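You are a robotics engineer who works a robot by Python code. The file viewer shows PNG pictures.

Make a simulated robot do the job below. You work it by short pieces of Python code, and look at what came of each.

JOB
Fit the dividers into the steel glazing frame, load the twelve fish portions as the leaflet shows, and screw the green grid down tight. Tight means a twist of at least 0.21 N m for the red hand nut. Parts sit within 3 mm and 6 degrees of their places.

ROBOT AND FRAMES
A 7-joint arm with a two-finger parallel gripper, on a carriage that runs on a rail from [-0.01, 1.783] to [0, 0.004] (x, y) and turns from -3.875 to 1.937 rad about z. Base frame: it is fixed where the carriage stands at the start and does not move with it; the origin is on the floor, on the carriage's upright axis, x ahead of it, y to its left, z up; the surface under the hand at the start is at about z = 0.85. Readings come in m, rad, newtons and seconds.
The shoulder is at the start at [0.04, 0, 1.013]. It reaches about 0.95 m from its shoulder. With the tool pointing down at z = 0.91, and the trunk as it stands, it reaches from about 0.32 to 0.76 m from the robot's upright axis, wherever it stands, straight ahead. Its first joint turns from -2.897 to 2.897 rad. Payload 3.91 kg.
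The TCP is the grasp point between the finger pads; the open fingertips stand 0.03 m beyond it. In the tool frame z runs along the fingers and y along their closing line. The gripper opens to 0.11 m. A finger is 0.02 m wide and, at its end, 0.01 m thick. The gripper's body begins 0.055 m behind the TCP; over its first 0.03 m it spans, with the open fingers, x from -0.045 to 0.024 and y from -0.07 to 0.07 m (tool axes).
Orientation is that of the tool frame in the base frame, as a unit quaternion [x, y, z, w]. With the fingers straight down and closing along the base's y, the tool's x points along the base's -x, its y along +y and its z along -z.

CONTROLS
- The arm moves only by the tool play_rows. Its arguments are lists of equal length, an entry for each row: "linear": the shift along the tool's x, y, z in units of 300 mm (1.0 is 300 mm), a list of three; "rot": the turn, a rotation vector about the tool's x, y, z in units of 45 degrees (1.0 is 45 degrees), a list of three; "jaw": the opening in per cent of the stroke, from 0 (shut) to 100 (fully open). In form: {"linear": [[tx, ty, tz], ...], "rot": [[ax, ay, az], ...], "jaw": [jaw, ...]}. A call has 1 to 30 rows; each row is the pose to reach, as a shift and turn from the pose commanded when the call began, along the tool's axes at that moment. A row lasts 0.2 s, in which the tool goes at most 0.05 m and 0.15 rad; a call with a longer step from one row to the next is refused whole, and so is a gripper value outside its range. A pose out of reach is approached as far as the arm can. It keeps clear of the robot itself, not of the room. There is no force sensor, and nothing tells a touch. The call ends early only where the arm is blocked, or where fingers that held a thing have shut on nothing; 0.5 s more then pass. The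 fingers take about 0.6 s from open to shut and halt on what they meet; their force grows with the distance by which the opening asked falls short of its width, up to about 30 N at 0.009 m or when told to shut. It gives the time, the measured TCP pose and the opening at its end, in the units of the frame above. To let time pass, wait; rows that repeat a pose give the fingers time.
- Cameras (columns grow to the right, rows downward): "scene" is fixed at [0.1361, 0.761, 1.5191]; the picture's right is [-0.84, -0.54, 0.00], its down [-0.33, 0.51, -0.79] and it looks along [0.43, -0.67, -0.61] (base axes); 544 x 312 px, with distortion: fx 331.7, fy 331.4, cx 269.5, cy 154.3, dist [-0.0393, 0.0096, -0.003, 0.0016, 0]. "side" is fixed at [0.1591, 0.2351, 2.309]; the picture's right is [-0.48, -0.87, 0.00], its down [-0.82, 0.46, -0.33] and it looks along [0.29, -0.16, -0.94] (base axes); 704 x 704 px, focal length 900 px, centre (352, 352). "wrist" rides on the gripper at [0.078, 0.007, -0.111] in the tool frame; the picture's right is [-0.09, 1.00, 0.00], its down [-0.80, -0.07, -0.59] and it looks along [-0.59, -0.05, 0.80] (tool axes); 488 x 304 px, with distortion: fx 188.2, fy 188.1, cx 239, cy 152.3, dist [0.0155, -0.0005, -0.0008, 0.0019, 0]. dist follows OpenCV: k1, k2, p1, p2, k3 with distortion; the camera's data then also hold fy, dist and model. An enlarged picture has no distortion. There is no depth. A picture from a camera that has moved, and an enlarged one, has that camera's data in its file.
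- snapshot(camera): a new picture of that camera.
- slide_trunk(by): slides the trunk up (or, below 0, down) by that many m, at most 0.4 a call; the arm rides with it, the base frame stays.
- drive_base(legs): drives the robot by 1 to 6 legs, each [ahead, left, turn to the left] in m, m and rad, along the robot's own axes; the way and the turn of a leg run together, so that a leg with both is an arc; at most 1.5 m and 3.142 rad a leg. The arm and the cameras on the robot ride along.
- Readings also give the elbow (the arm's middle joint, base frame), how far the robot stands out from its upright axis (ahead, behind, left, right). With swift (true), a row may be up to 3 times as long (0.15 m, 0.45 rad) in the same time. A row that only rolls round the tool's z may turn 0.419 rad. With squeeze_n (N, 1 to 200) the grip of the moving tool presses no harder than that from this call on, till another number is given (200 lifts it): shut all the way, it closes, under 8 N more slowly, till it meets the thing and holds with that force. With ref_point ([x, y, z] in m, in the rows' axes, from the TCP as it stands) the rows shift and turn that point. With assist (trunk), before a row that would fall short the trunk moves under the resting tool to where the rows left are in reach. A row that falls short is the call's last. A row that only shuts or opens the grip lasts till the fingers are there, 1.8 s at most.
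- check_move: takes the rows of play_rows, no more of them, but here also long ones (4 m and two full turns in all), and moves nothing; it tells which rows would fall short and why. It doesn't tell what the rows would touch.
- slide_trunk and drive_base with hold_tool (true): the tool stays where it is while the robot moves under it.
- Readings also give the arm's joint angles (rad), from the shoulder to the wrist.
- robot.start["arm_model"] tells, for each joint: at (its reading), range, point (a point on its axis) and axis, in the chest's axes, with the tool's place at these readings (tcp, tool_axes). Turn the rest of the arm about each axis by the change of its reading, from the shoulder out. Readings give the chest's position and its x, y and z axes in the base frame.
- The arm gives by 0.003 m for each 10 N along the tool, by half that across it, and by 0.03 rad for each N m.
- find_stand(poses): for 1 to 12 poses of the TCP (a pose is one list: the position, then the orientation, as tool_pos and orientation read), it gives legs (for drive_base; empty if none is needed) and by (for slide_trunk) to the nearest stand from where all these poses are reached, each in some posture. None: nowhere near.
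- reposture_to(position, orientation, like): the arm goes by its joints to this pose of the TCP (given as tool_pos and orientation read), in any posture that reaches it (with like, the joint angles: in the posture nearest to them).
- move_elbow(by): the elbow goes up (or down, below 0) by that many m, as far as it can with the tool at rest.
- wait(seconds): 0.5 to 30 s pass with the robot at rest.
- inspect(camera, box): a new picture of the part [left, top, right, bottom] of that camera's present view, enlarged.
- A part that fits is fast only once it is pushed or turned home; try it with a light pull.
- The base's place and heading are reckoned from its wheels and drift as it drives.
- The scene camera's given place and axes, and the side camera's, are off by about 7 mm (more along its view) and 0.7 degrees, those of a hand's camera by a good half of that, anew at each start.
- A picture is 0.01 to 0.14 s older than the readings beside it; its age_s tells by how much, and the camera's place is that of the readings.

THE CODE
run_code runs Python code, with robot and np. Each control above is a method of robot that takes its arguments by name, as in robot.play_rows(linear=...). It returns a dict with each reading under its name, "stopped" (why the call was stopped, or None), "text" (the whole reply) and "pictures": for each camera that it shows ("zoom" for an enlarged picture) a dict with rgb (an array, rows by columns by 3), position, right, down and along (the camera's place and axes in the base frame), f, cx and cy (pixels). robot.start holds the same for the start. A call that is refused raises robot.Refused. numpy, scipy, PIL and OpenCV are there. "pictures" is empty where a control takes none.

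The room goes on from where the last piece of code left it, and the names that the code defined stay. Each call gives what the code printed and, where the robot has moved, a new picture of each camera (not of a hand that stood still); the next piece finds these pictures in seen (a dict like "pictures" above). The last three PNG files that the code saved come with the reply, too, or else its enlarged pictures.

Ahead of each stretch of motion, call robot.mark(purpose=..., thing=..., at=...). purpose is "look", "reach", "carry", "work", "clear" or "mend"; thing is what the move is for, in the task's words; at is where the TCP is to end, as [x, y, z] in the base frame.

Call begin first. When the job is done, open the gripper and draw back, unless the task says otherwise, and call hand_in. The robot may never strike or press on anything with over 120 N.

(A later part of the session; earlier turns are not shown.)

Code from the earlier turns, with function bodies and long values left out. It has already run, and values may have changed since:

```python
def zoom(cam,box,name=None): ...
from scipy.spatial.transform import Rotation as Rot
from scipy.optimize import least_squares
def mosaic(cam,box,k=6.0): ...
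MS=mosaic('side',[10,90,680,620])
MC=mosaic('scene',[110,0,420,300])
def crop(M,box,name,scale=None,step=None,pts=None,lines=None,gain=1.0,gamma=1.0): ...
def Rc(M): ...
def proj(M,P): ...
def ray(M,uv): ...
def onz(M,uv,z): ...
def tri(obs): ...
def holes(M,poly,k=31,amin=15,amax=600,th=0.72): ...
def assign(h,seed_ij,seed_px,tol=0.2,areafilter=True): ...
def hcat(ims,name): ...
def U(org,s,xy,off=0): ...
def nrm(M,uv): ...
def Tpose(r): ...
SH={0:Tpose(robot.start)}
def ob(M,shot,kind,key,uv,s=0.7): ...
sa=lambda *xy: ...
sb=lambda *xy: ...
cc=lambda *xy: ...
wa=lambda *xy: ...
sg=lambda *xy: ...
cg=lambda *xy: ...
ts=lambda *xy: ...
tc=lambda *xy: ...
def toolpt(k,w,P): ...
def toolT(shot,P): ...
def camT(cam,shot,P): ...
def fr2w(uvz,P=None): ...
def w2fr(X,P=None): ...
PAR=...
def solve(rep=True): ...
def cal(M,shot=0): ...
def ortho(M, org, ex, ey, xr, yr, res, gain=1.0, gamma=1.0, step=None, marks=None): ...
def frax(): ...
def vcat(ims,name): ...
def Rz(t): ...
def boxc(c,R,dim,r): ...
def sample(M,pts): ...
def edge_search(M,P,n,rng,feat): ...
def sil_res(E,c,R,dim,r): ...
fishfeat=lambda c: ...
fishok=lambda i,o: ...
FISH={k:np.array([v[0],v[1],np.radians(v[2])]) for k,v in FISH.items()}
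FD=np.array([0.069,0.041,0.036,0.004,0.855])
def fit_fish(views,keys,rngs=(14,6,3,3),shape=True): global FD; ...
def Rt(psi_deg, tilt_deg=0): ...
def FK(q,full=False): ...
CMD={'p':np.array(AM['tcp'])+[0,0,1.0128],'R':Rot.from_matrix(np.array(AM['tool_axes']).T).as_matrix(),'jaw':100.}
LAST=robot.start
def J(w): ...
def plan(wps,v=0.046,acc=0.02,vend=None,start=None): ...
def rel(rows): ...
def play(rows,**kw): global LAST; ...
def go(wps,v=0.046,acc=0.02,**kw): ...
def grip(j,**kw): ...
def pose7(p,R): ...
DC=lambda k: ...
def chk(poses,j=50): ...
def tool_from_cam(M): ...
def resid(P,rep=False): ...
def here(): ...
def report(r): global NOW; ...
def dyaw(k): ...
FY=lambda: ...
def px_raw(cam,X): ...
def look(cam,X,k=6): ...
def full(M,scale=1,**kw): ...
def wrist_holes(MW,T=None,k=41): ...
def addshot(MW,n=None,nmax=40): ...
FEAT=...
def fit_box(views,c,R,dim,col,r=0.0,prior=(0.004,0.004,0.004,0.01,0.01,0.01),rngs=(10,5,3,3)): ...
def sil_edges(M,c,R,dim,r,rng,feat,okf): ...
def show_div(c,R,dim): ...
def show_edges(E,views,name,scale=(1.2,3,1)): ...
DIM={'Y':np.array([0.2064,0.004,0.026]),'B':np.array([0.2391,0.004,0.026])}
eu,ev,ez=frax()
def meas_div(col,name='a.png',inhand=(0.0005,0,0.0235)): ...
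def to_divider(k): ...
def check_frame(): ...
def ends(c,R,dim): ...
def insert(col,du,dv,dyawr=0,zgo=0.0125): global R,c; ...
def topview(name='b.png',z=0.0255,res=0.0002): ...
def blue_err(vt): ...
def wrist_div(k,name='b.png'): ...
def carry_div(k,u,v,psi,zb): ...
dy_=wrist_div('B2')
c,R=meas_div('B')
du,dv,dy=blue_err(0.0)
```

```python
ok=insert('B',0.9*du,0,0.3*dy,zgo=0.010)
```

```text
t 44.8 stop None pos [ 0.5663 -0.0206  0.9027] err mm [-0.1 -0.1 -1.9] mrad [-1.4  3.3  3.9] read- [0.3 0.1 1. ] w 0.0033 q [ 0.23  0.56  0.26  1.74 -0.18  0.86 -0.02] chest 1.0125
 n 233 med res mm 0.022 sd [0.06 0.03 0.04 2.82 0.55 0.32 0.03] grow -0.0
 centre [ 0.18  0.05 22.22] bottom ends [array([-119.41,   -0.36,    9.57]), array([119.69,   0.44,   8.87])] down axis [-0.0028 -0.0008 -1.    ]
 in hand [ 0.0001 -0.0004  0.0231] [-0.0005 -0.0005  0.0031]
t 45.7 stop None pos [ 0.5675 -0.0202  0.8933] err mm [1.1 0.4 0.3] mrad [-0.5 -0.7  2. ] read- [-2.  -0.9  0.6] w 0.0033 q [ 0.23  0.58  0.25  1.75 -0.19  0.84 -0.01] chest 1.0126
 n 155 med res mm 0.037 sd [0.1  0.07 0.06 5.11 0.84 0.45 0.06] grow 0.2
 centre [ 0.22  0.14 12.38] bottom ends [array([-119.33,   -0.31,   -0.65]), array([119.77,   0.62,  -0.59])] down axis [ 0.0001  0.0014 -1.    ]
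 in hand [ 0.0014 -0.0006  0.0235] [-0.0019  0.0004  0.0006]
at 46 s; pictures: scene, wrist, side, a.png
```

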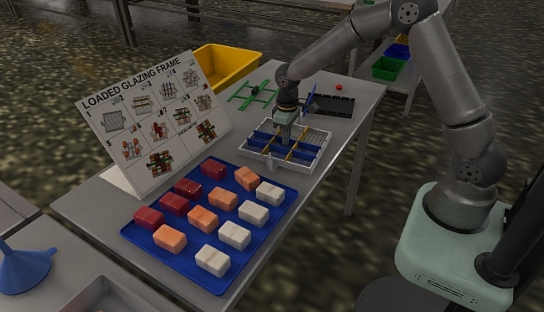

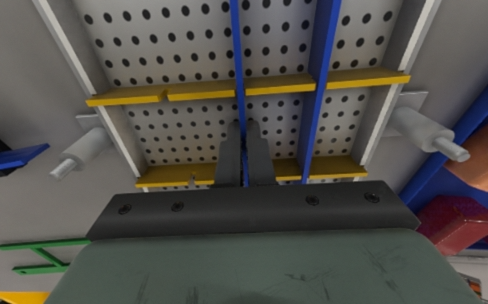

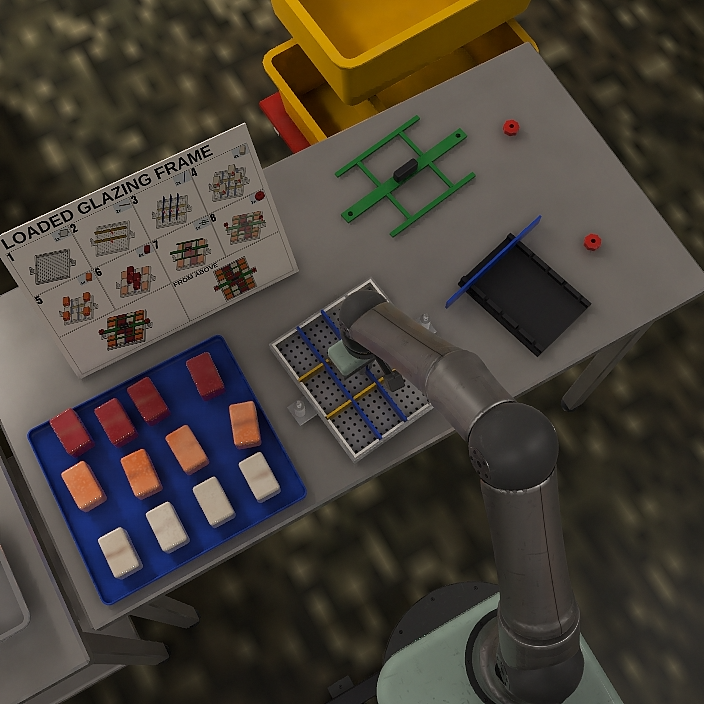

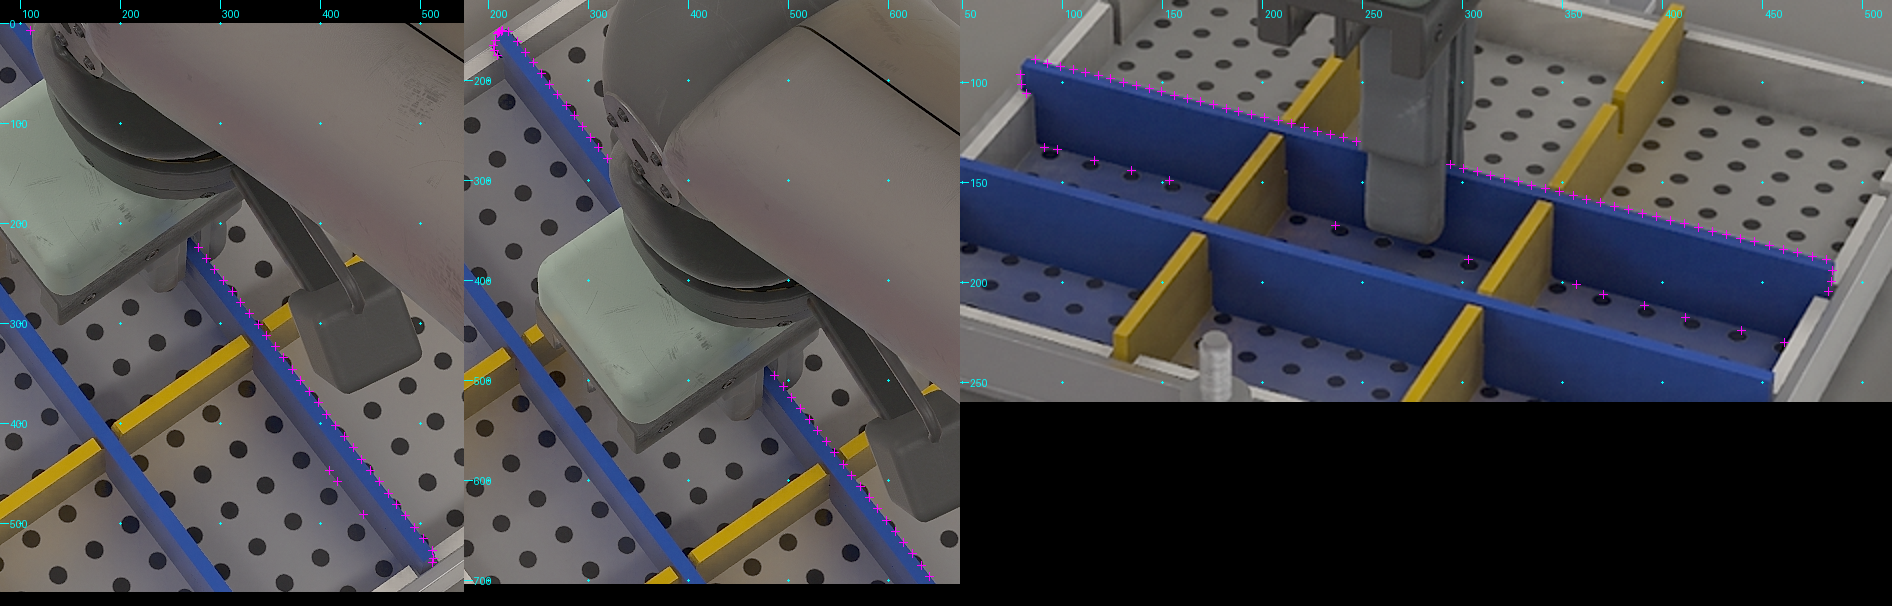

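```python
to_divider('B3')
dy_=wrist_div('B3'); assert abs(dy_)<0.003
MWb3=mosaic('wrist',[300,0,488,304],k=3); SHb3=NOW
play([(CMD['p']+(dy_+0.0003)*0.8*CMD['R'][:,1],CMD['R'],0)])
assert 0.002<LAST['gripper_width']<0.005
carry_div('B3',0.0,-0.0505,FY()+0.02,0.021)
c,R=meas_div('B'); du,dv,dy=blue_err(-0.0509); print(du,dv,dy)
if abs(du)<0.0012 and abs(dv)<0.001 and abs(dy)<0.007:
    insert('B',0.9*du,0.6*dv,0.1*dy,zgo=0.010)
full(MWb3,1,gamma=0.7).save('b.png')
```

```text
t 46.3 stop None pos [ 0.5674 -0.0202  0.8931] err mm [ 1.   0.4 -0.8] mrad [-0.6 -0.6  2. ] read- [-2.  -0.9  0.6] w 0.0201 q [ 0.23  0.58  0.25  1.75 -0.19  0.84 -0.01] chest 1.0124
t 50.3 stop None pos [ 0.6243 -0.315   0.8964] err mm [0.2 1.2 0.4] mrad [ 0.5 -2.4  2.8] read- [-0.  -0.5 -2. ] w 0.023 q [ 0.46  0.91 -0.08  1.11  0.07  1.13  0.77] chest 1.0126
 n 81 med res mm 0.042 sd [1.05 3.86 0.51 1.   1.01 0.65 0.03] grow 0.14
divider in tool frame [-0.0011 -0.0008  0.0245] [0.0023 0.0001 0.0029]
t 50.8 stop None pos [ 0.6227 -0.3151  0.8956] err mm [-1.1  1.2 -0.4] mrad [-2.6 -2.9  4.9] read- [ 0.4 -0.5 -0.1] w 0.0033 q [ 0.46  0.9  -0.08  1.12  0.07  1.13  0.77] chest 1.0126
t 55.2 stop None pos [ 0.5717 -0.0713  0.9154] err mm [-0.4 -0.1  0.4] mrad [ 0.   0.5 -3. ] read- [ 0.2  0.1 -0.4] w 0.0033 q [ 0.32  0.57  0.25  1.69 -0.17  0.9  -0.12] chest 1.0131
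 n 274 med res mm 0.019 sd [0.07 0.02 0.03 2.74 0.52 0.31 0.03] grow 0.01
 centre [  0.42 -50.74  34.37] bottom ends [array([-119.14,  -50.22,   21.53]), array([119.96, -51.24,  21.2 ])] down axis [-0.0014  0.0005 -1.    ]
 in hand [-0.0008 -0.0002  0.0236] [-0.0006  0.0008  0.0016]
-0.0003072472235265648 -0.0001695024777732812 0.0042717496549858295
t 56.5 stop None pos [ 0.5731 -0.0724  0.9028] err mm [ 1.3 -1.  -0.8] mrad [0.  0.3 5.7] read- [-0.6  0.6 -1. ] w 0.0033 q [ 0.32  0.59  0.25  1.7  -0.18  0.88 -0.12] chest 1.0131
 n 245 med res mm 0.02 sd [0.05 0.02 0.04 2.74 0.54 0.32 0.03] grow 0.03
 centre [  0.86 -51.    22.47] bottom ends [array([-118.71,  -51.45,    9.59]), array([120.39, -50.58,   9.34])] down axis [-0.0009 -0.0009 -1.    ]
 in hand [0.     0.0008 0.0229] [0.0009 0.0008 0.0028]
t 57.4 stop None pos [ 0.5722 -0.071   0.8939] err mm [0.3 0.3 2.3] mrad [1.5 0.1 3. ] read- [-0.1  0.  -1.6] w 0.0033 q [ 0.31  0.6   0.24  1.71 -0.18  0.85 -0.11] chest 1.0132
 n 158 med res mm 0.022 sd [ 0.09  0.16  0.1  16.29  1.94  0.47  0.08] grow 0.13
 centre [  0.04 -49.79  12.73] bottom ends [array([-119.52,  -49.24,   -0.23]), array([119.58, -49.21,  -0.28])] down axis [-0.0054  0.0431 -0.9991]
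 in hand [0.0001 0.0005 0.0238] [-0.0419  0.0002  0.0037]
at 57 s; pictures: scene, wrist, side, a.png, b.png
```

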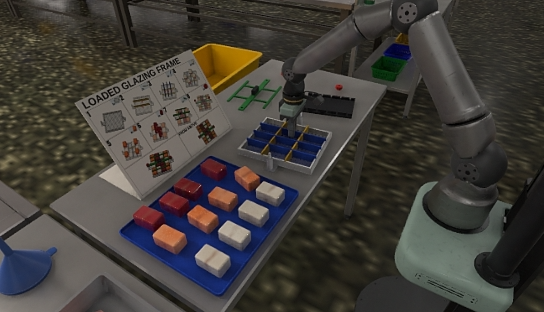

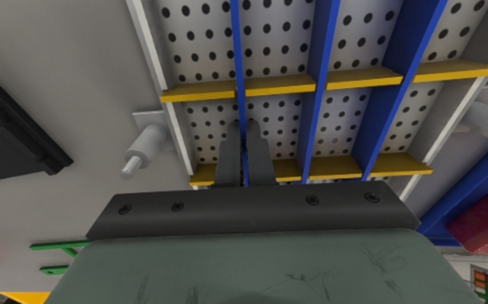

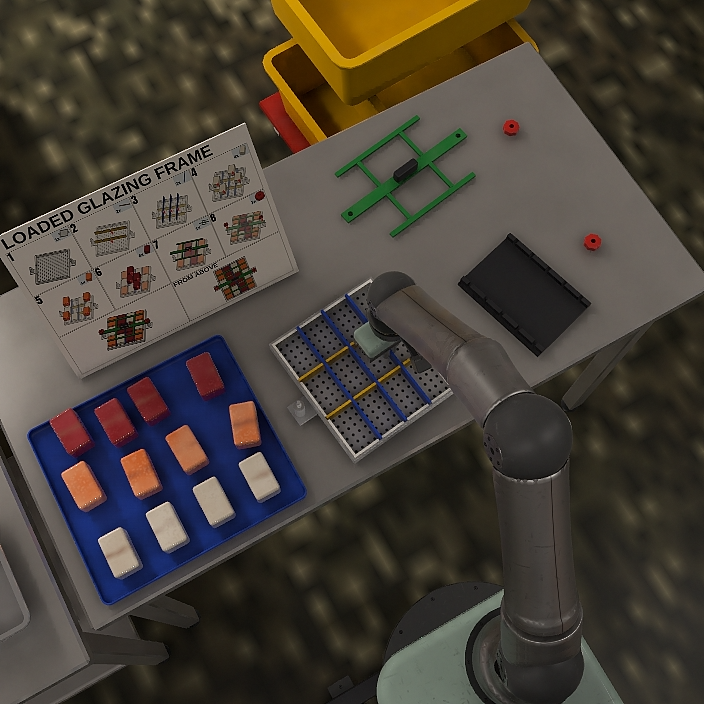

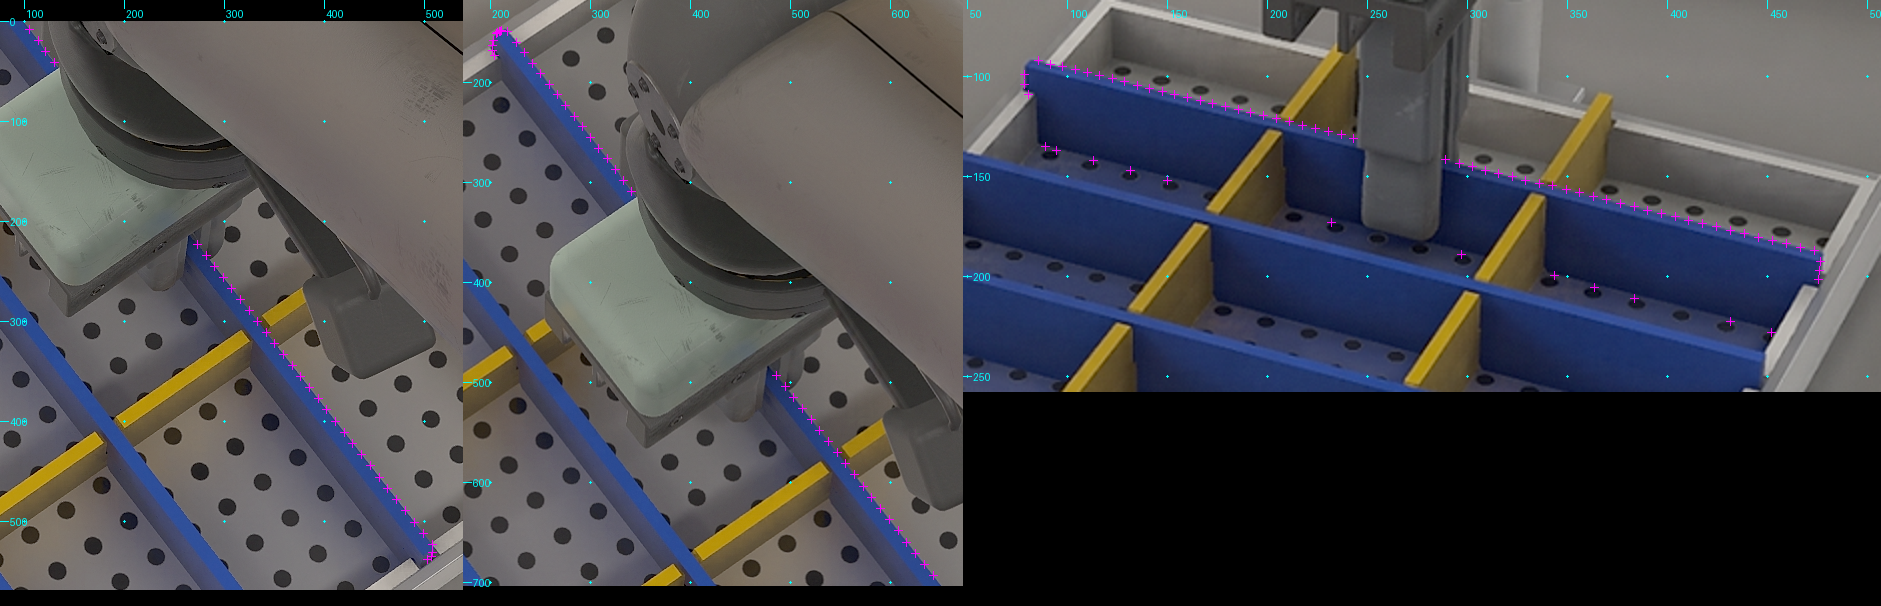

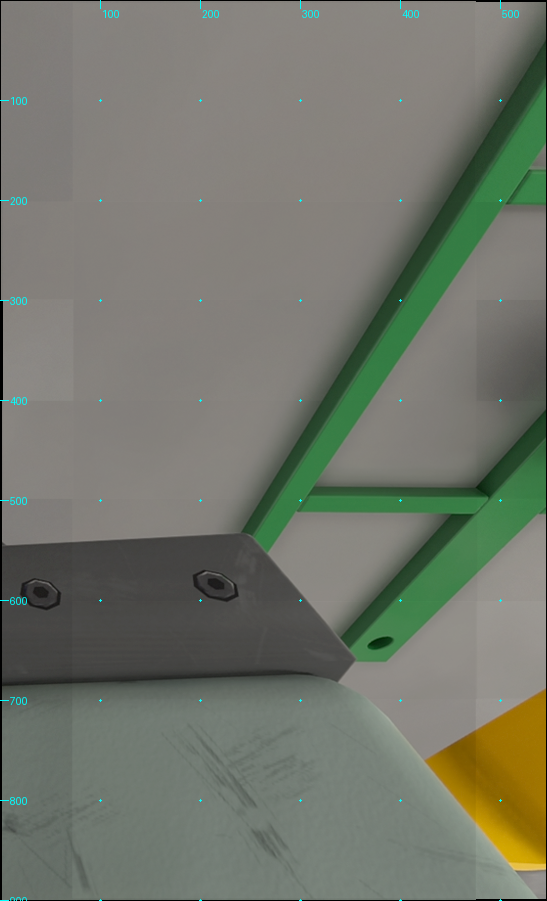

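```python
S,C=cal(MS),cal(MC)
E=fit_fish([S,C],list(FISH),rngs=(8,4,3))
CELL=lambda i,j:np.array([i*0.0788+0.0001,j*0.0509])
p=CMD['p']
robot.mark(purpose='clear',thing='blue divider',at=[float(p[0]),float(p[1]),0.975])
play([(p+[0,0,0.001],CMD['R'],J(0.02))])
go([(np.r_[p[:2],0.94],None,None,0.02),([0.545,p[1],0.985],Rt(3),J(0.054),0)])
before=dict(CMD); now_before=NOW
robot.mark(purpose='reach',thing='white fish portion',at=[*map(float,FISH['W1'][:2]),0.912])
r=robot.drive_base(legs=[[-0.0013,0.24,0]]); LAST=r; print(r['text'])
NOW=here(); print(NOW[0]-now_before[0],Rot.from_matrix(NOW[1]@now_before[1].T).as_rotvec())
MW4=mosaic('wrist',[0,0,488,200],k=3); MC4=look('scene',NOW[0]+[0,0,0.03])
full(MW4,1,gamma=0.7).save('a.png'); full(MC4,2.5,gamma=0.6).save('b.png')
```

```text
FD [0.0697 0.0419 0.0358 0.0049 0.8549] med res 0.039552090533447916
W1 [0.4803 0.2173] 0.42
W2 [0.4798 0.2991] 0.4
W3 [0.4793 0.381 ] 0.38
W4 [0.4787 0.4629] 0.38
O1 [0.5694 0.1989] -17.91
O2 [0.5777 0.2998] 3.43
O3 [0.5772 0.3817] -2.59
O4 [0.6035 0.4708] 3.69
R1 [0.6761 0.2186] -2.62
R2 [0.6824 0.3205] 4.61
R3 [0.675  0.3824] 3.43
R4 [0.6945 0.4524] 5.68
t 58.2 stop None pos [ 0.5721 -0.0709  0.8937] err mm [0.2 0.4 1.1] mrad [1.4 0.1 3. ] read- [-0.2  0.  -1.7] w 0.02 q [ 0.31  0.6   0.24  1.71 -0.18  0.85 -0.11] chest 1.0131
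t 59.6 stop None pos [ 0.5446 -0.0709  0.9862] err mm [-0.4  0.4  1.2] mrad [-0.7  1.7  4.3] read- [-0.4 -0.8 -1.3] w 0.0543 q [ 0.34  0.42  0.25  1.72 -0.12  1.02 -0.09] chest 1.0131
time: 61.5
tool_pos: [0.5433, 0.1693, 0.9828]
orientation: [-0.025, 1.0, 0.0, -0.001]
gripper_width: 0.0543
joint angles: [0.335, 0.417, 0.25, 1.723, -0.12, 1.018, -0.094]
elbow: [0.2167, 0.1894, 1.3441]
trunk travel left (down, up): [-0.458, 0.132]
robot x, y, heading: [-0.0034, 0.2397, -0.003]
stands out: [0.591, 0.209, 1.753, 0.449]
chest position: [-0.002, 0.2428, 1.0132]
chest axes: [[1.0, -0.003, 0.0001], [0.003, 1.0, -0.0001], [-0.0001, 0.0001, 1.0]]
[-0.0002  0.2401 -0.0007] [-0.0003 -0.0008 -0.0034]
at 62 s; pictures: scene, wrist, side, a.png, b.png
```

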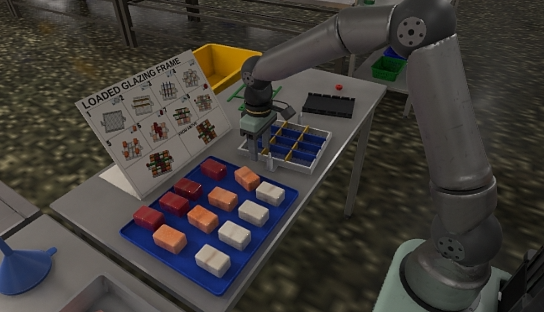

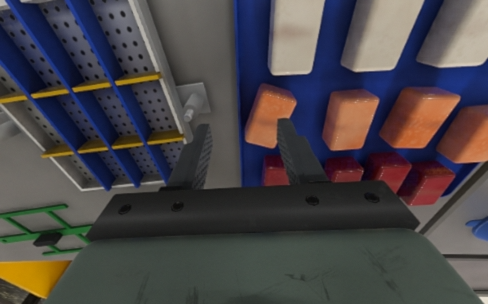

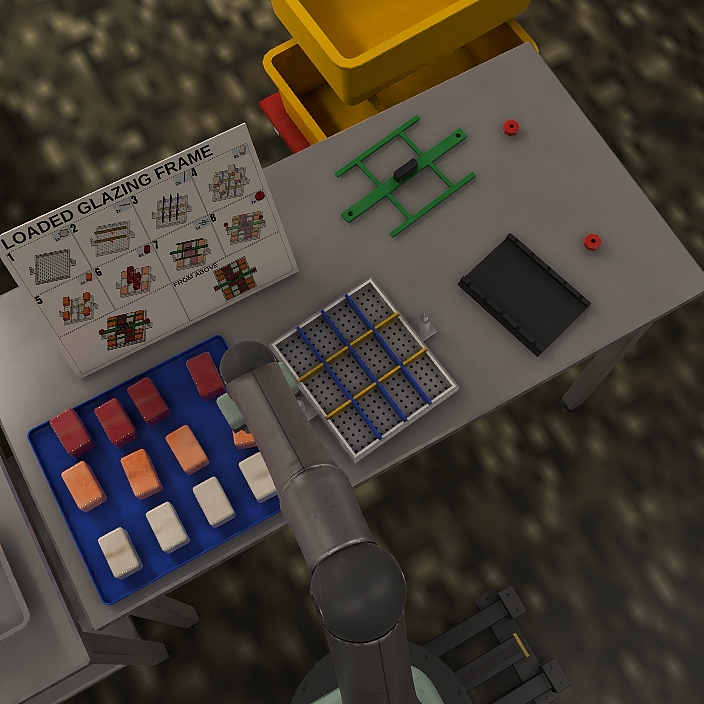

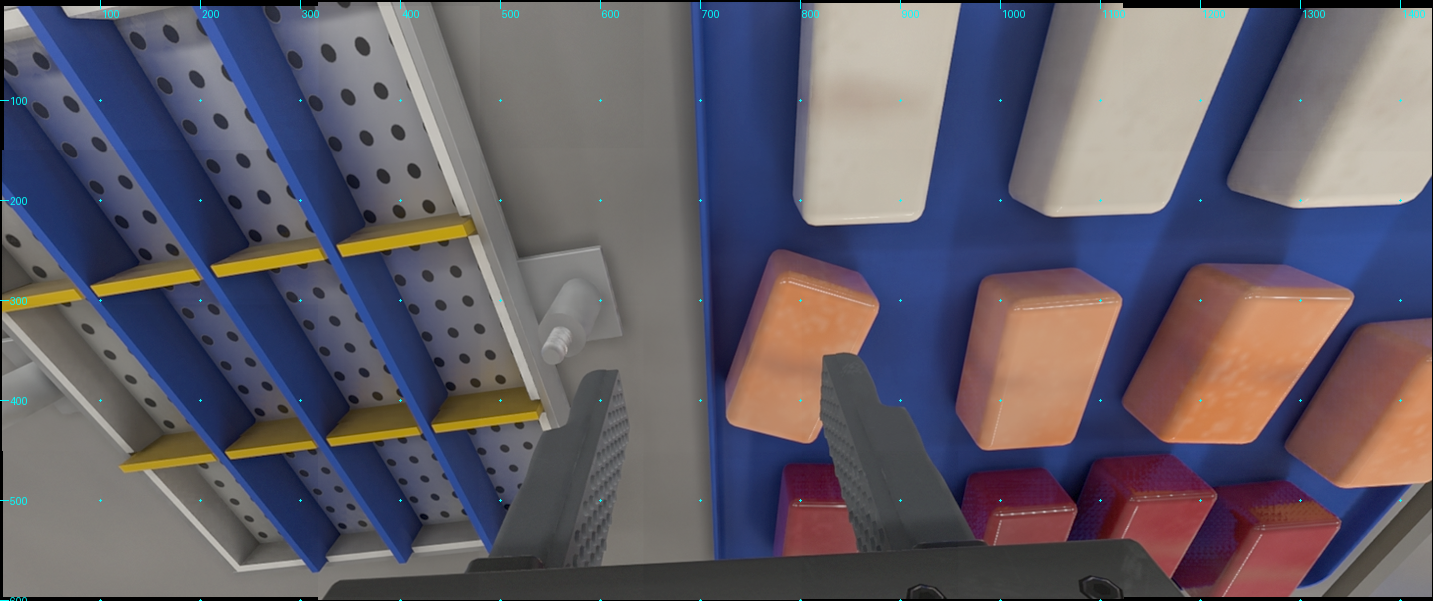

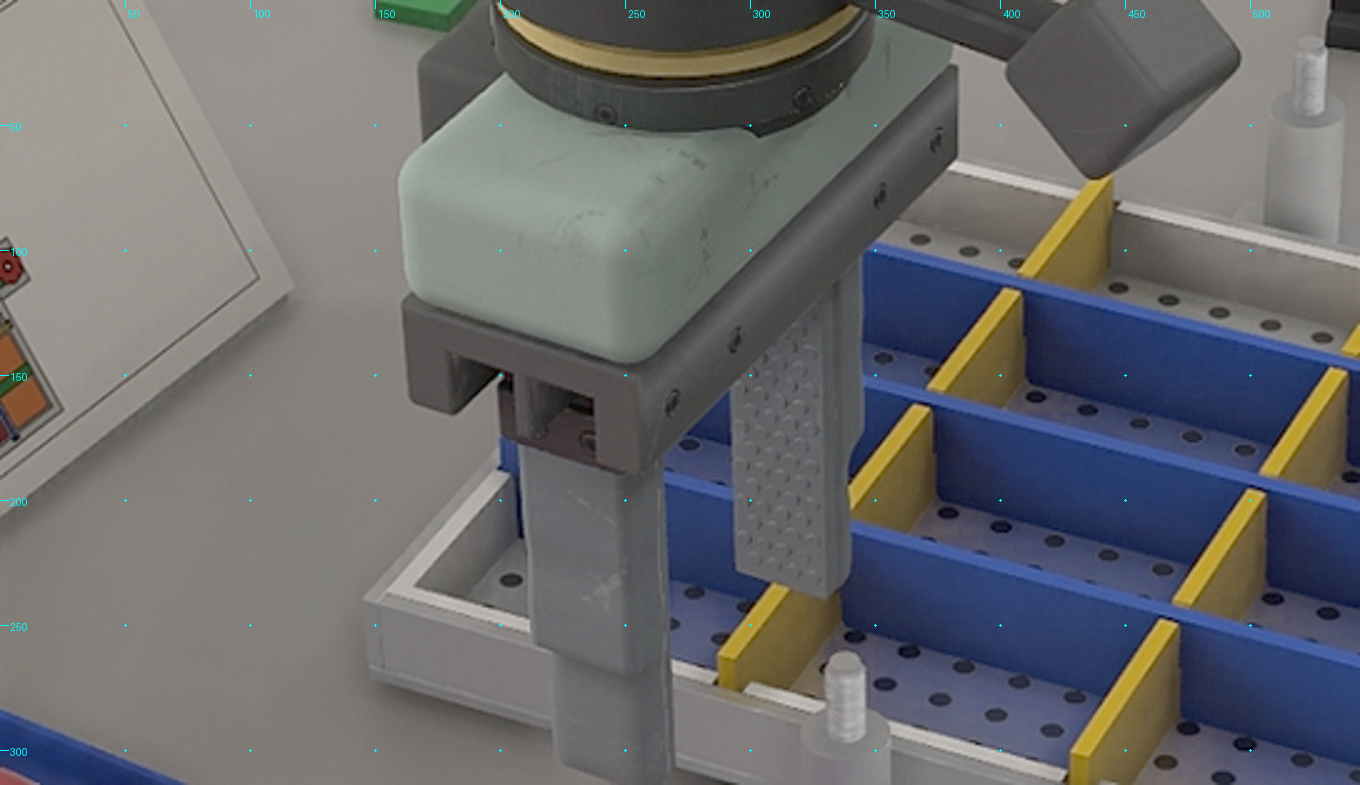

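```python
def wcam(MW,T):
    SH['tmp']=T; M=cal(MW,'tmp'); del SH['tmp']; return M
ONTRAY=list(FISH)
def fishT(k): return np.r_[FISH[k][:2],FD[4]+FD[2]/2],Rz(FISH[k][2])
def loc_wrist(MW,T0,fish=True,hol=True,pts=(),rngs=(12,5,3,3),rotsd=0.004):
    x=np.zeros(6); T=lambda x:(T0[0]+x[:3],Rot.from_rotvec(x[3:]).as_matrix()@T0[1])
    for rng in rngs:
        M=wcam(MW,T(x)); a=wrist_holes(MW,T(x)) if hol else None
        E={}
        for k in (ONTRAY if fish else []):
            if ((boxc(*fishT(k),FD[:3],0)-M['position'])@M['along']).min()>0.03: E[k]=sil_edges(M,*fishT(k),FD[:3],FD[3],rng,fishfeat,fishok)
        def f(x):
            M=wcam(MW,T(x)); o=[x[:3]/0.005,x[3:]/rotsd]
            if a is not None and len(a[0]): o.append((proj(M,fr2w(np.c_[a[0]*PAR['frame'][4:6],np.zeros(len(a[0]))]))-a[1]).ravel()/0.5)
            for k in E: o.append(sil_res([(M,e[1],e[2],e[3],ray(M,e[5]),e[5]) for e in E[k]],*fishT(k),FD[:3],FD[3])/0.0003)
            for X,uv in pts: o.append((proj(M,X)-uv)/0.5)
            return np.concatenate(o)
        s=least_squares(f,x,loss='soft_l1',f_scale=rng/3,x_scale=1e-3); x=s.x
    print('loc: n',len(s.fun),'holes',0 if a is None else len(a[0]),'med',np.median(np.abs(s.fun)).round(2),'shift',(x*1000).round(1),'sd',(np.sqrt(np.diag(np.linalg.inv(s.jac.T@s.jac)))*1000).round(2))
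    return T(x)
T4=loc_wrist(MW4,NOW); loc_wrist(MW4,NOW,fish=False); loc_wrist(MW4,NOW,hol=False)
for k,v in dict(bs1=(672,403),bs2=(736,340),bs3=(880.5,196),bs4=(936.5,140)).items(): print(proj(MC4,T4[0]+T4[1]@toolpt(k,0.054,PAR))-U((0,0),2.5,v))
print(T4[0],T4[0]-before['p'],Rot.from_matrix(T4[1]@before['R'].T).as_rotvec())
tipl=[proj(MC4,T4[0]+np.array([[sx*0.0097,-0.0278,0.0298] for sx in (-1,1)])@T4[1].T),proj(MC4,T4[0]+np.array([[sx*0.0097,0.0278+0.009,0.0298] for sx in (-1,1)])@T4[1].T)]
crop(MC4,[200,180,360,314],'a.png',gamma=0.6,lines=tipl)
```

```text
loc: n 849 holes 57 med 0.17 shift [-1.5 -1.3 -0.9 -0.5  0.8 -1. ] sd [0.05 0.04 0.03 0.16 0.35 0.1 ]
loc: n 120 holes 57 med 0.16 shift [-1.6 -1.3 -0.5  0.5  1.4 -0.7] sd [0.17 0.11 0.22 0.85 0.77 0.44]
loc: n 735 holes 0 med 0.13 shift [-1.5 -1.4 -1.1  0.1  0.6 -1. ] sd [0.08 0.05 0.1  0.39 0.47 0.2 ]
[-0.6108  0.7381]
[-0.9094  0.6823]
[-1.0825  0.7592]
[-0.96    0.6773]
[0.5428 0.1678 0.9845] [-0.0022  0.2392 -0.0005] [-0.0015  0.0018 -0.0001]
at 62 s; pictures: a.png
```

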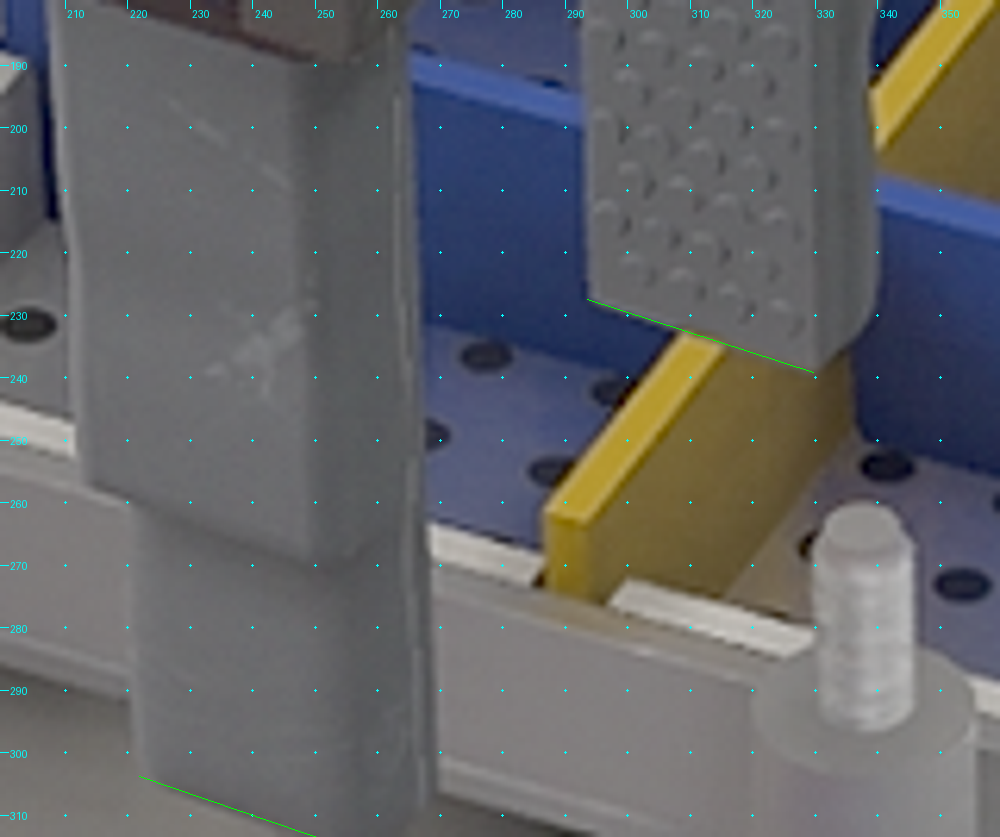

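```python
CMD['p']=T4[0].copy(); CMD['R']=Rz(-0.004)@before['R']
NAME={'W':'white fish portion','O':'orange fish portion','R':'red fish portion'}
TIP=0.0298; FTOP=FD[4]+FD[2]; FLOOR=PAR['frame'][2]-0.0005
def wpic(box=(87,0,392,190)):
    z=robot.inspect(camera='wrist',box=list(box))['pictures']['zoom']; z['cam']='wrist'; return z
def wmos(): return mosaic('wrist',[90,0,390,190],k=3)
def inhand(k,MW):
    global ONTRAY
    keep=ONTRAY; ONTRAY=[k]
    try: T=loc_wrist(MW,(CMD['p'],CMD['R']),hol=False,rotsd=np.array([0.002,0.002,0.01]))
    finally: ONTRAY=keep
    c,R=fishT(k); print(k,'in tool frame mm',(T[1].T@(c-T[0])*1000).round(1),'yaw mrad',round(((np.arctan2(R[1,0],R[0,0])-np.arctan2(T[1][1,0],T[1][0,0])+np.pi/4)%(np.pi/2)-np.pi/4)*1000,1))
    return T[1].T@(c-T[0]),T[1].T@R
k='W1'; g=np.r_[FISH[k][:2],FTOP-0.0085+TIP]
robot.mark(purpose='reach',thing=NAME[k[0]],at=[*map(float,g)])
go([(np.r_[g[:2],0.955],Rt(np.degrees(FISH[k][2])),J(0.052),0.025),(g,None,None,0,0.02)])
MW=wmos(); T=loc_wrist(MW,(CMD['p'],CMD['R']),hol=False); IH=inhand(k,MW)
if np.abs(IH[0][:2]).max()<0.002:
    grip(0,squeeze_n=12)
    MW=wmos(); IH=inhand(k,MW)
hcat([full(MW,1,gamma=0.7),full(look('scene',g-[0,0,0.02]),1.8,gamma=0.7)],'a.png')
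```

```text
t 63.2 stop None pos [0.4806 0.219  0.9191] err mm [0.3 1.7 7.1] mrad [-13.2  -3.    1.8] read- [-0.4  0.8 -0.7] w 0.0513 q [ 0.25  0.36  0.24  2.03 -0.14  0.76  0.07] chest 1.0137
loc: n 221 holes 0 med 0.11 shift [ -0.4   1.1   7.3 -11.2  -4.8   1.7] sd [0.13 0.1  0.12 1.08 1.69 0.82]
loc: n 10 holes 0 med 0.37 shift [-0.   2.3 -1.4  0.   0.   1.9] sd [ 5.    1.1   5.18  2.    2.   10.25]
W1 in tool frame mm [ 0.  -2.3 37.9] yaw mrad -1.9
at 63 s; pictures: scene, wrist, side, a.png
```

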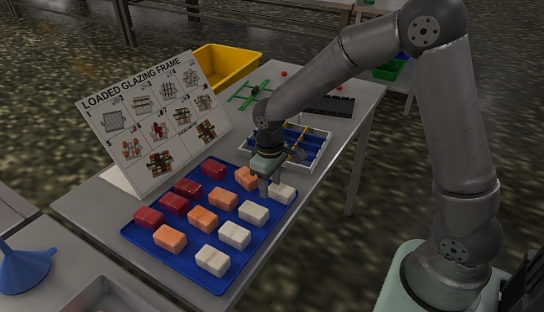

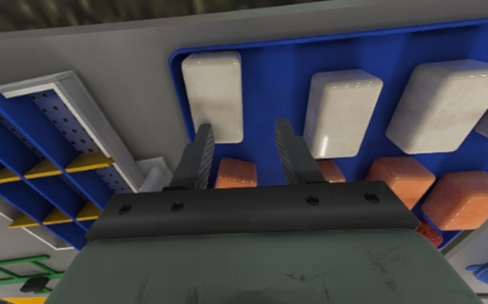

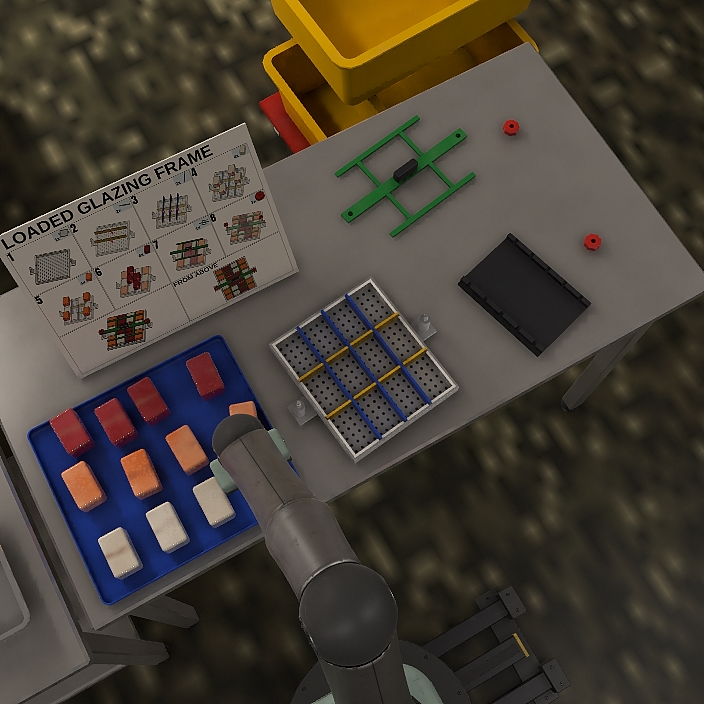

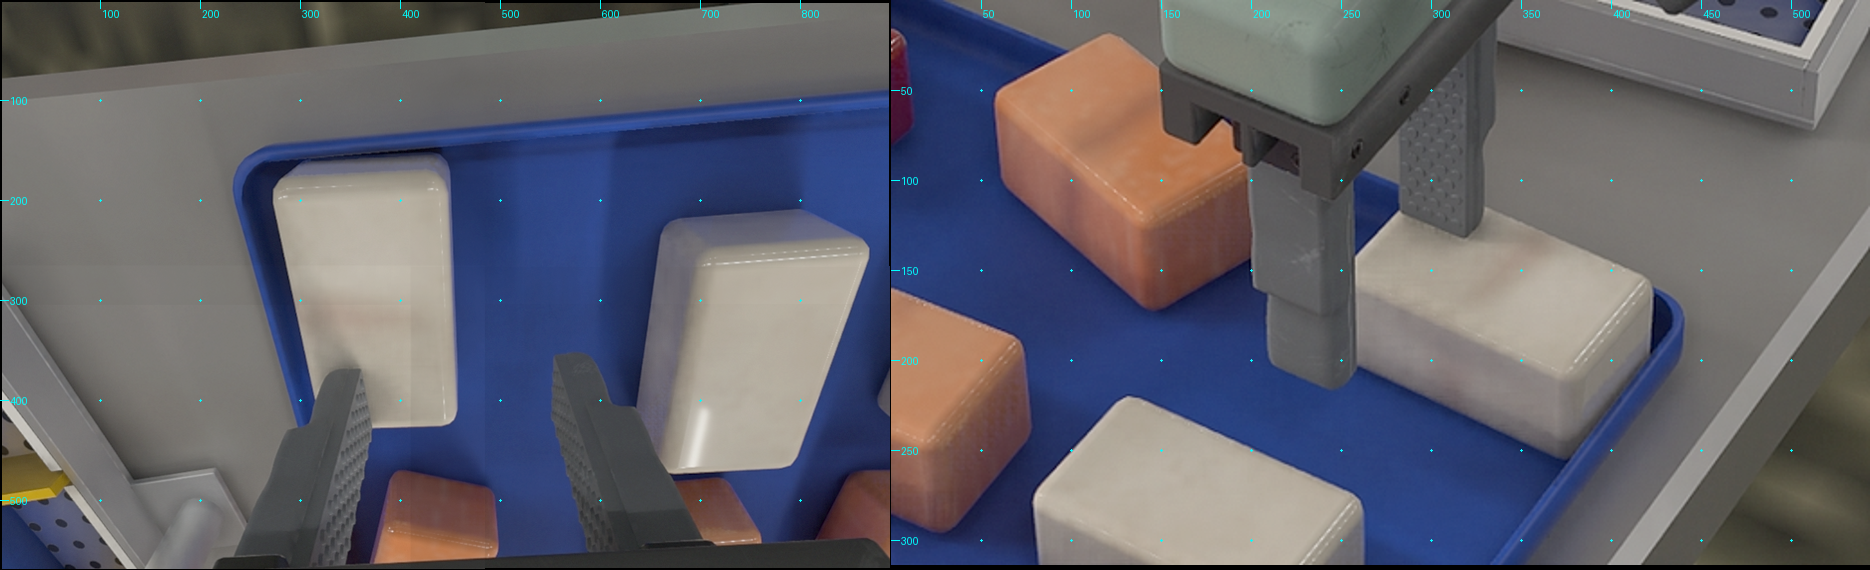

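```python
Cn=cal(mosaic('scene',[125,150,300,290])); Wn=wcam(MW,T)
old=dict((k,v.copy()) for k,v in FISH.items())
FISH['W1']=np.array([0.456,0.192,0.0])
print(onz(Wn,[[360,185],[385,420]],FTOP))
X=onz(Wn,[[360,185],[385,420]],FTOP); FISH['W1']=np.r_[X.mean(0)[:2],np.arctan2(X[1,1]-X[0,1],X[1,0]-X[0,0])]
E=fit_fish([Cn],list(FISH),rngs=(14,6,3,3),shape=False)
for k in FISH: print(k,((FISH[k]-old[k])*1000).round(1))
FEAT['F']=(fishfeat,fishok)
c,R,E=fit_box([Cn,Wn],*fishT('W1'),FD[:3],'F',r=FD[3],prior=(0.01,0.01,0.01,0.1,0.1,0.1)); print(c,Rot.from_matrix(R).as_rotvec())
show_edges(E,[Cn,Wn],'a.png',scale=(3,2))
E0=sil_edges(wcam(MW4,T4),np.r_[old['W1'][:2],FD[4]+FD[2]/2],Rz(old['W1'][2]),FD[:3],FD[3],4,fishfeat,fishok)
print('at 61.5 s, residual at old place',np.median(np.abs(sil_res(E0,np.r_[old['W1'][:2],FD[4]+FD[2]/2],Rz(old['W1'][2]),FD[:3],FD[3]))))
```

```text
[[0.4245 0.1991 0.8908]
 [0.4872 0.1962 0.8908]]
FD [0.0697 0.0419 0.0358 0.0049 0.8549] med res 0.03384134070298292
W1 [0.4577 0.1967] -1.44
W2 [0.4799 0.2991] 0.38
W3 [0.4794 0.381 ] 0.42
W4 [0.4789 0.4629] 0.4
O1 [0.5694 0.1988] -17.83
O2 [0.5778 0.2997] 3.35
O3 [0.5773 0.3817] -2.62
O4 [0.6037 0.4708] 3.71
R1 [0.6763 0.2184] -2.62
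R2 [0.6824 0.3205] 4.44
R3 [0.6751 0.3825] 3.44
R4 [0.6946 0.4525] 5.86
W1 [-22.6 -20.6 -32.5]
W2 [ 0.1 -0.  -0.3]
W3 [ 0.1 -0.   0.6]
W4 [0.1 0.  0.4]
O1 [ 0.1 -0.1  1.4]
O2 [ 0.1 -0.1 -1.4]
O3 [ 0.2  0.  -0.5]
O4 [0.2 0.1 0.4]
R1 [ 0.2 -0.2 -0. ]
R2 [ 0.  -0.1 -3. ]
R3 [0.1 0.1 0.1]
R4 [0.1 0.1 3.1]
 n 176 med res mm 0.086 sd [0.06 0.04 0.1  4.1  5.38 1.77 0.03] grow -0.34
[0.4579 0.1967 0.8723] [-0.0091 -0.0218 -0.0195]
at 61.5 s, residual at old place 5.25292209383626e-05
at 63 s; pictures: a.png
```

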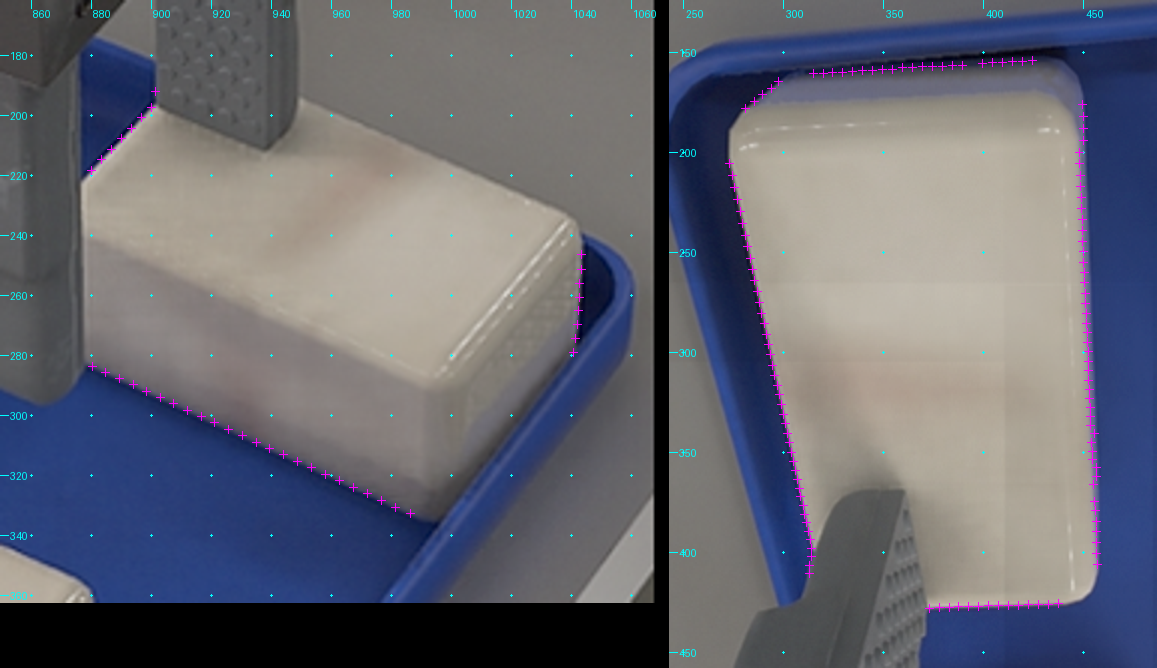

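```python
for k in FISH:
    if k!='W1': FISH[k]=old[k]
k='W1'; FISH[k]=np.array([0.4578,0.1967,np.radians(-1.3)]); g=np.r_[FISH[k][:2],FTOP-0.0085+TIP]
robot.mark(purpose='mend',thing=NAME[k[0]],at=[*map(float,g)])
go([(np.r_[CMD['p'][:2],0.937],None,None,0.008,0.02),(np.r_[g[:2],0.932],Rt(np.degrees(FISH[k][2])),None,0,0.02)])
def check_fish(k):
    o=FISH[k].copy(); M=look('scene',fishT(k)[0])
    E=fit_fish([M],[k],rngs=(12,6,3,3),shape=False); n=sum(len(e[5]) for e in E[k])
    print(k,'moved',((FISH[k]-o)*1000).round(1),'points',n)
    return M,n,FISH[k]-o
M,n,d=check_fish(k)
MW=wmos(); T=loc_wrist(MW,(CMD['p'],CMD['R']),hol=False); IH=inhand(k,MW)
hcat([full(MW,1,gamma=0.7),full(M,1.8,gamma=0.7)],'a.png')
```

```text
t 64.6 stop None pos [0.4581 0.1988 0.9314] err mm [ 0.3  2.1 -0.6] mrad [-0.4  3.4  8.1] read- [ 1.4 -0.5  0.8] w 0.0514 q [ 0.31  0.3   0.24  2.08 -0.1   0.78  0.  ] chest 1.0132
FD [0.0697 0.0419 0.0358 0.0049 0.8549] med res 0.04028995832359734
W1 [0.4575 0.1964] -1.56
W1 moved [-0.3 -0.3 -4.6] points 44
loc: n 282 holes 0 med 0.13 shift [0.7 0.8 0.5 1.7 2.5 9.4] sd [0.12 0.06 0.12 0.9  1.24 0.54]
loc: n 113 holes 0 med 0.25 shift [ 0.1  0.9  0.9  0.1 -0.1  7.6] sd [0.21 0.1  0.22 1.96 1.98 2.01]
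W1 in tool frame mm [ 0.4 -1.2 60. ] yaw mrad -12.2
at 65 s; pictures: scene, wrist, side, a.png
```

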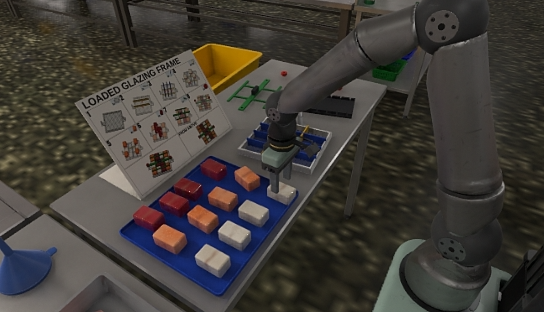

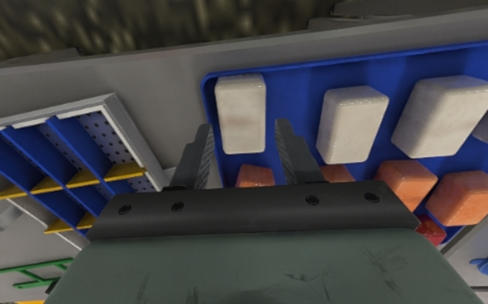

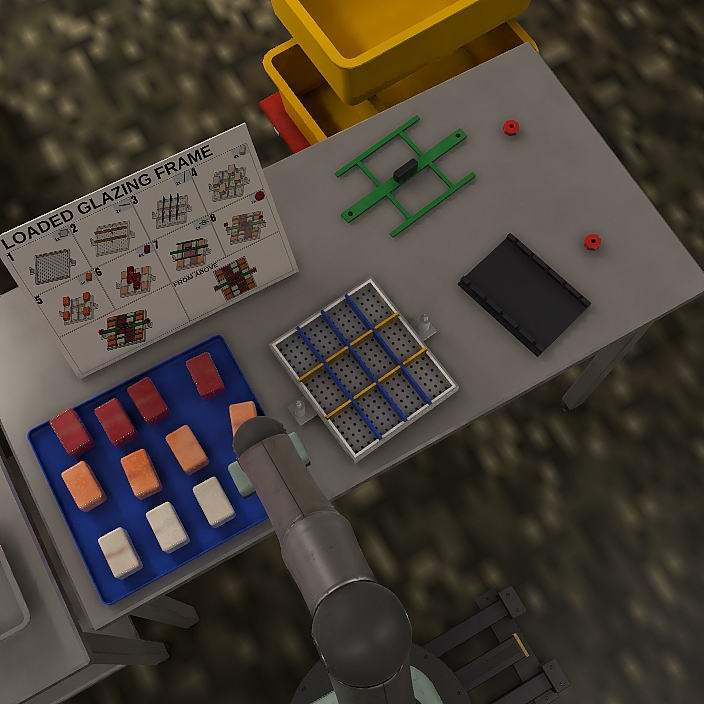

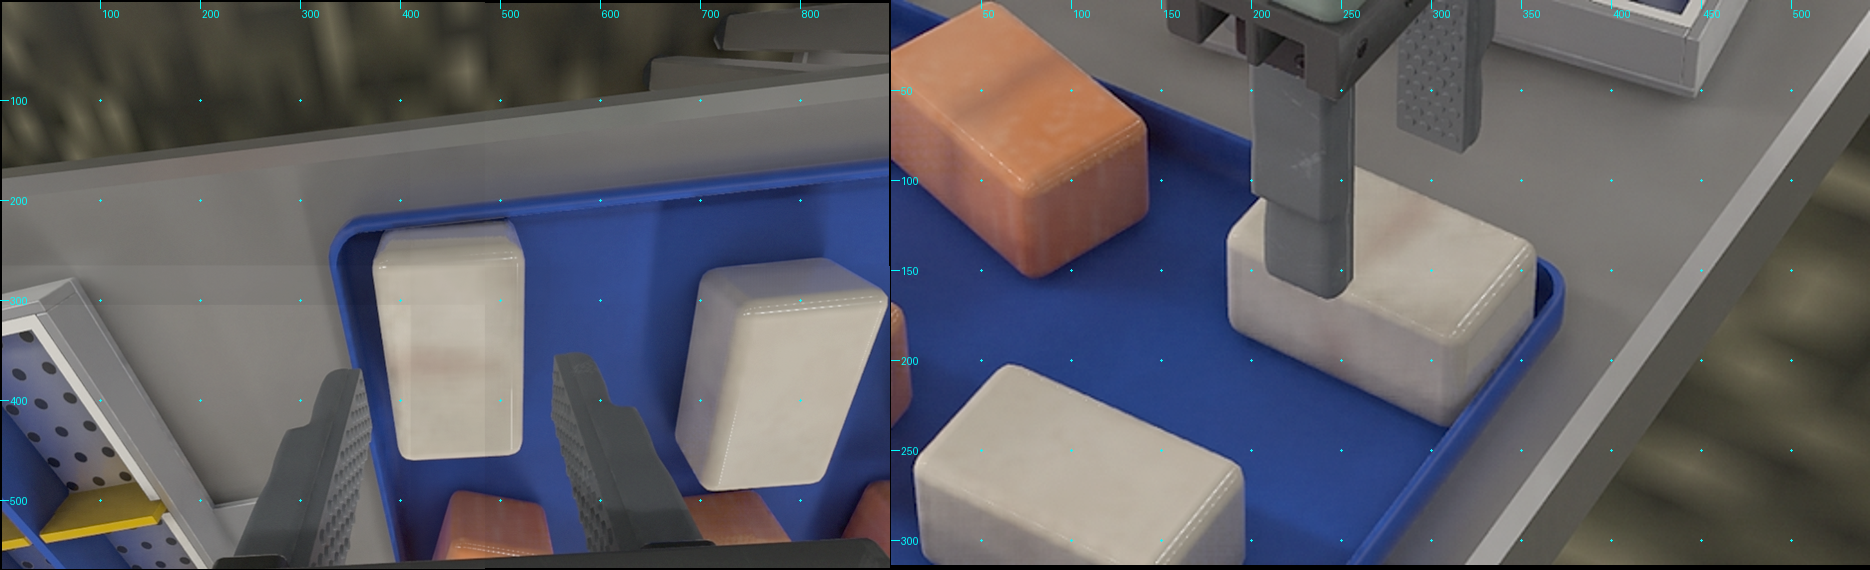

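```python
def descend_grip(k,depth,IH,w):
    c,_=fishT(k)
    d=CMD['R']@IH[0]   # from the TCP to the portion's middle, as seen
    g=CMD['p']+np.r_[0.8*d[:2],d[2]+FD[2]/2-depth+TIP]
    robot.mark(purpose='reach',thing=NAME[k[0]],at=[*map(float,g)])
    go([(g,None,None,0,0.012)])
    assert abs(NOW[0][2]-g[2])<0.0035
    grip(0,squeeze_n=12)
    assert abs(LAST['gripper_width']-w)<0.004
descend_grip(k,0.0085,IH,FD[1])
MW=wmos(); IH=inhand(k,MW)
hcat([full(MW,1,gamma=0.7),full(look('scene',g-[0,0,0.02]),1.8,gamma=0.7)],'a.png')
```

```text
t 65.7 stop None pos [0.4573 0.199  0.9113] err mm [-0.2  3.2  0.1] mrad [-2.2  1.4  9.8] read- [-0.2 -0.7 -1.7] w 0.0514 q [ 0.3   0.33  0.23  2.1  -0.11  0.72  0.02] chest 1.0132
t 66.7 stop None pos [0.4578 0.1978 0.9102] err mm [ 0.4  2.  -1. ] mrad [-0.3  2.9  3.4] read- [-0.8  0.4 -0.6] w 0.0406 q [ 0.3   0.33  0.23  2.1  -0.11  0.72  0.02] chest 1.0132
loc: n 86 holes 0 med 0.45 shift [-2.6  0.9  2.   0.   0.5  0.1] sd [0.2  0.08 0.22 1.96 2.09 2.21]
W1 in tool frame mm [-2.7 -0.2 40.4] yaw mrad -4.7
at 67 s; pictures: scene, wrist, side, a.png
```

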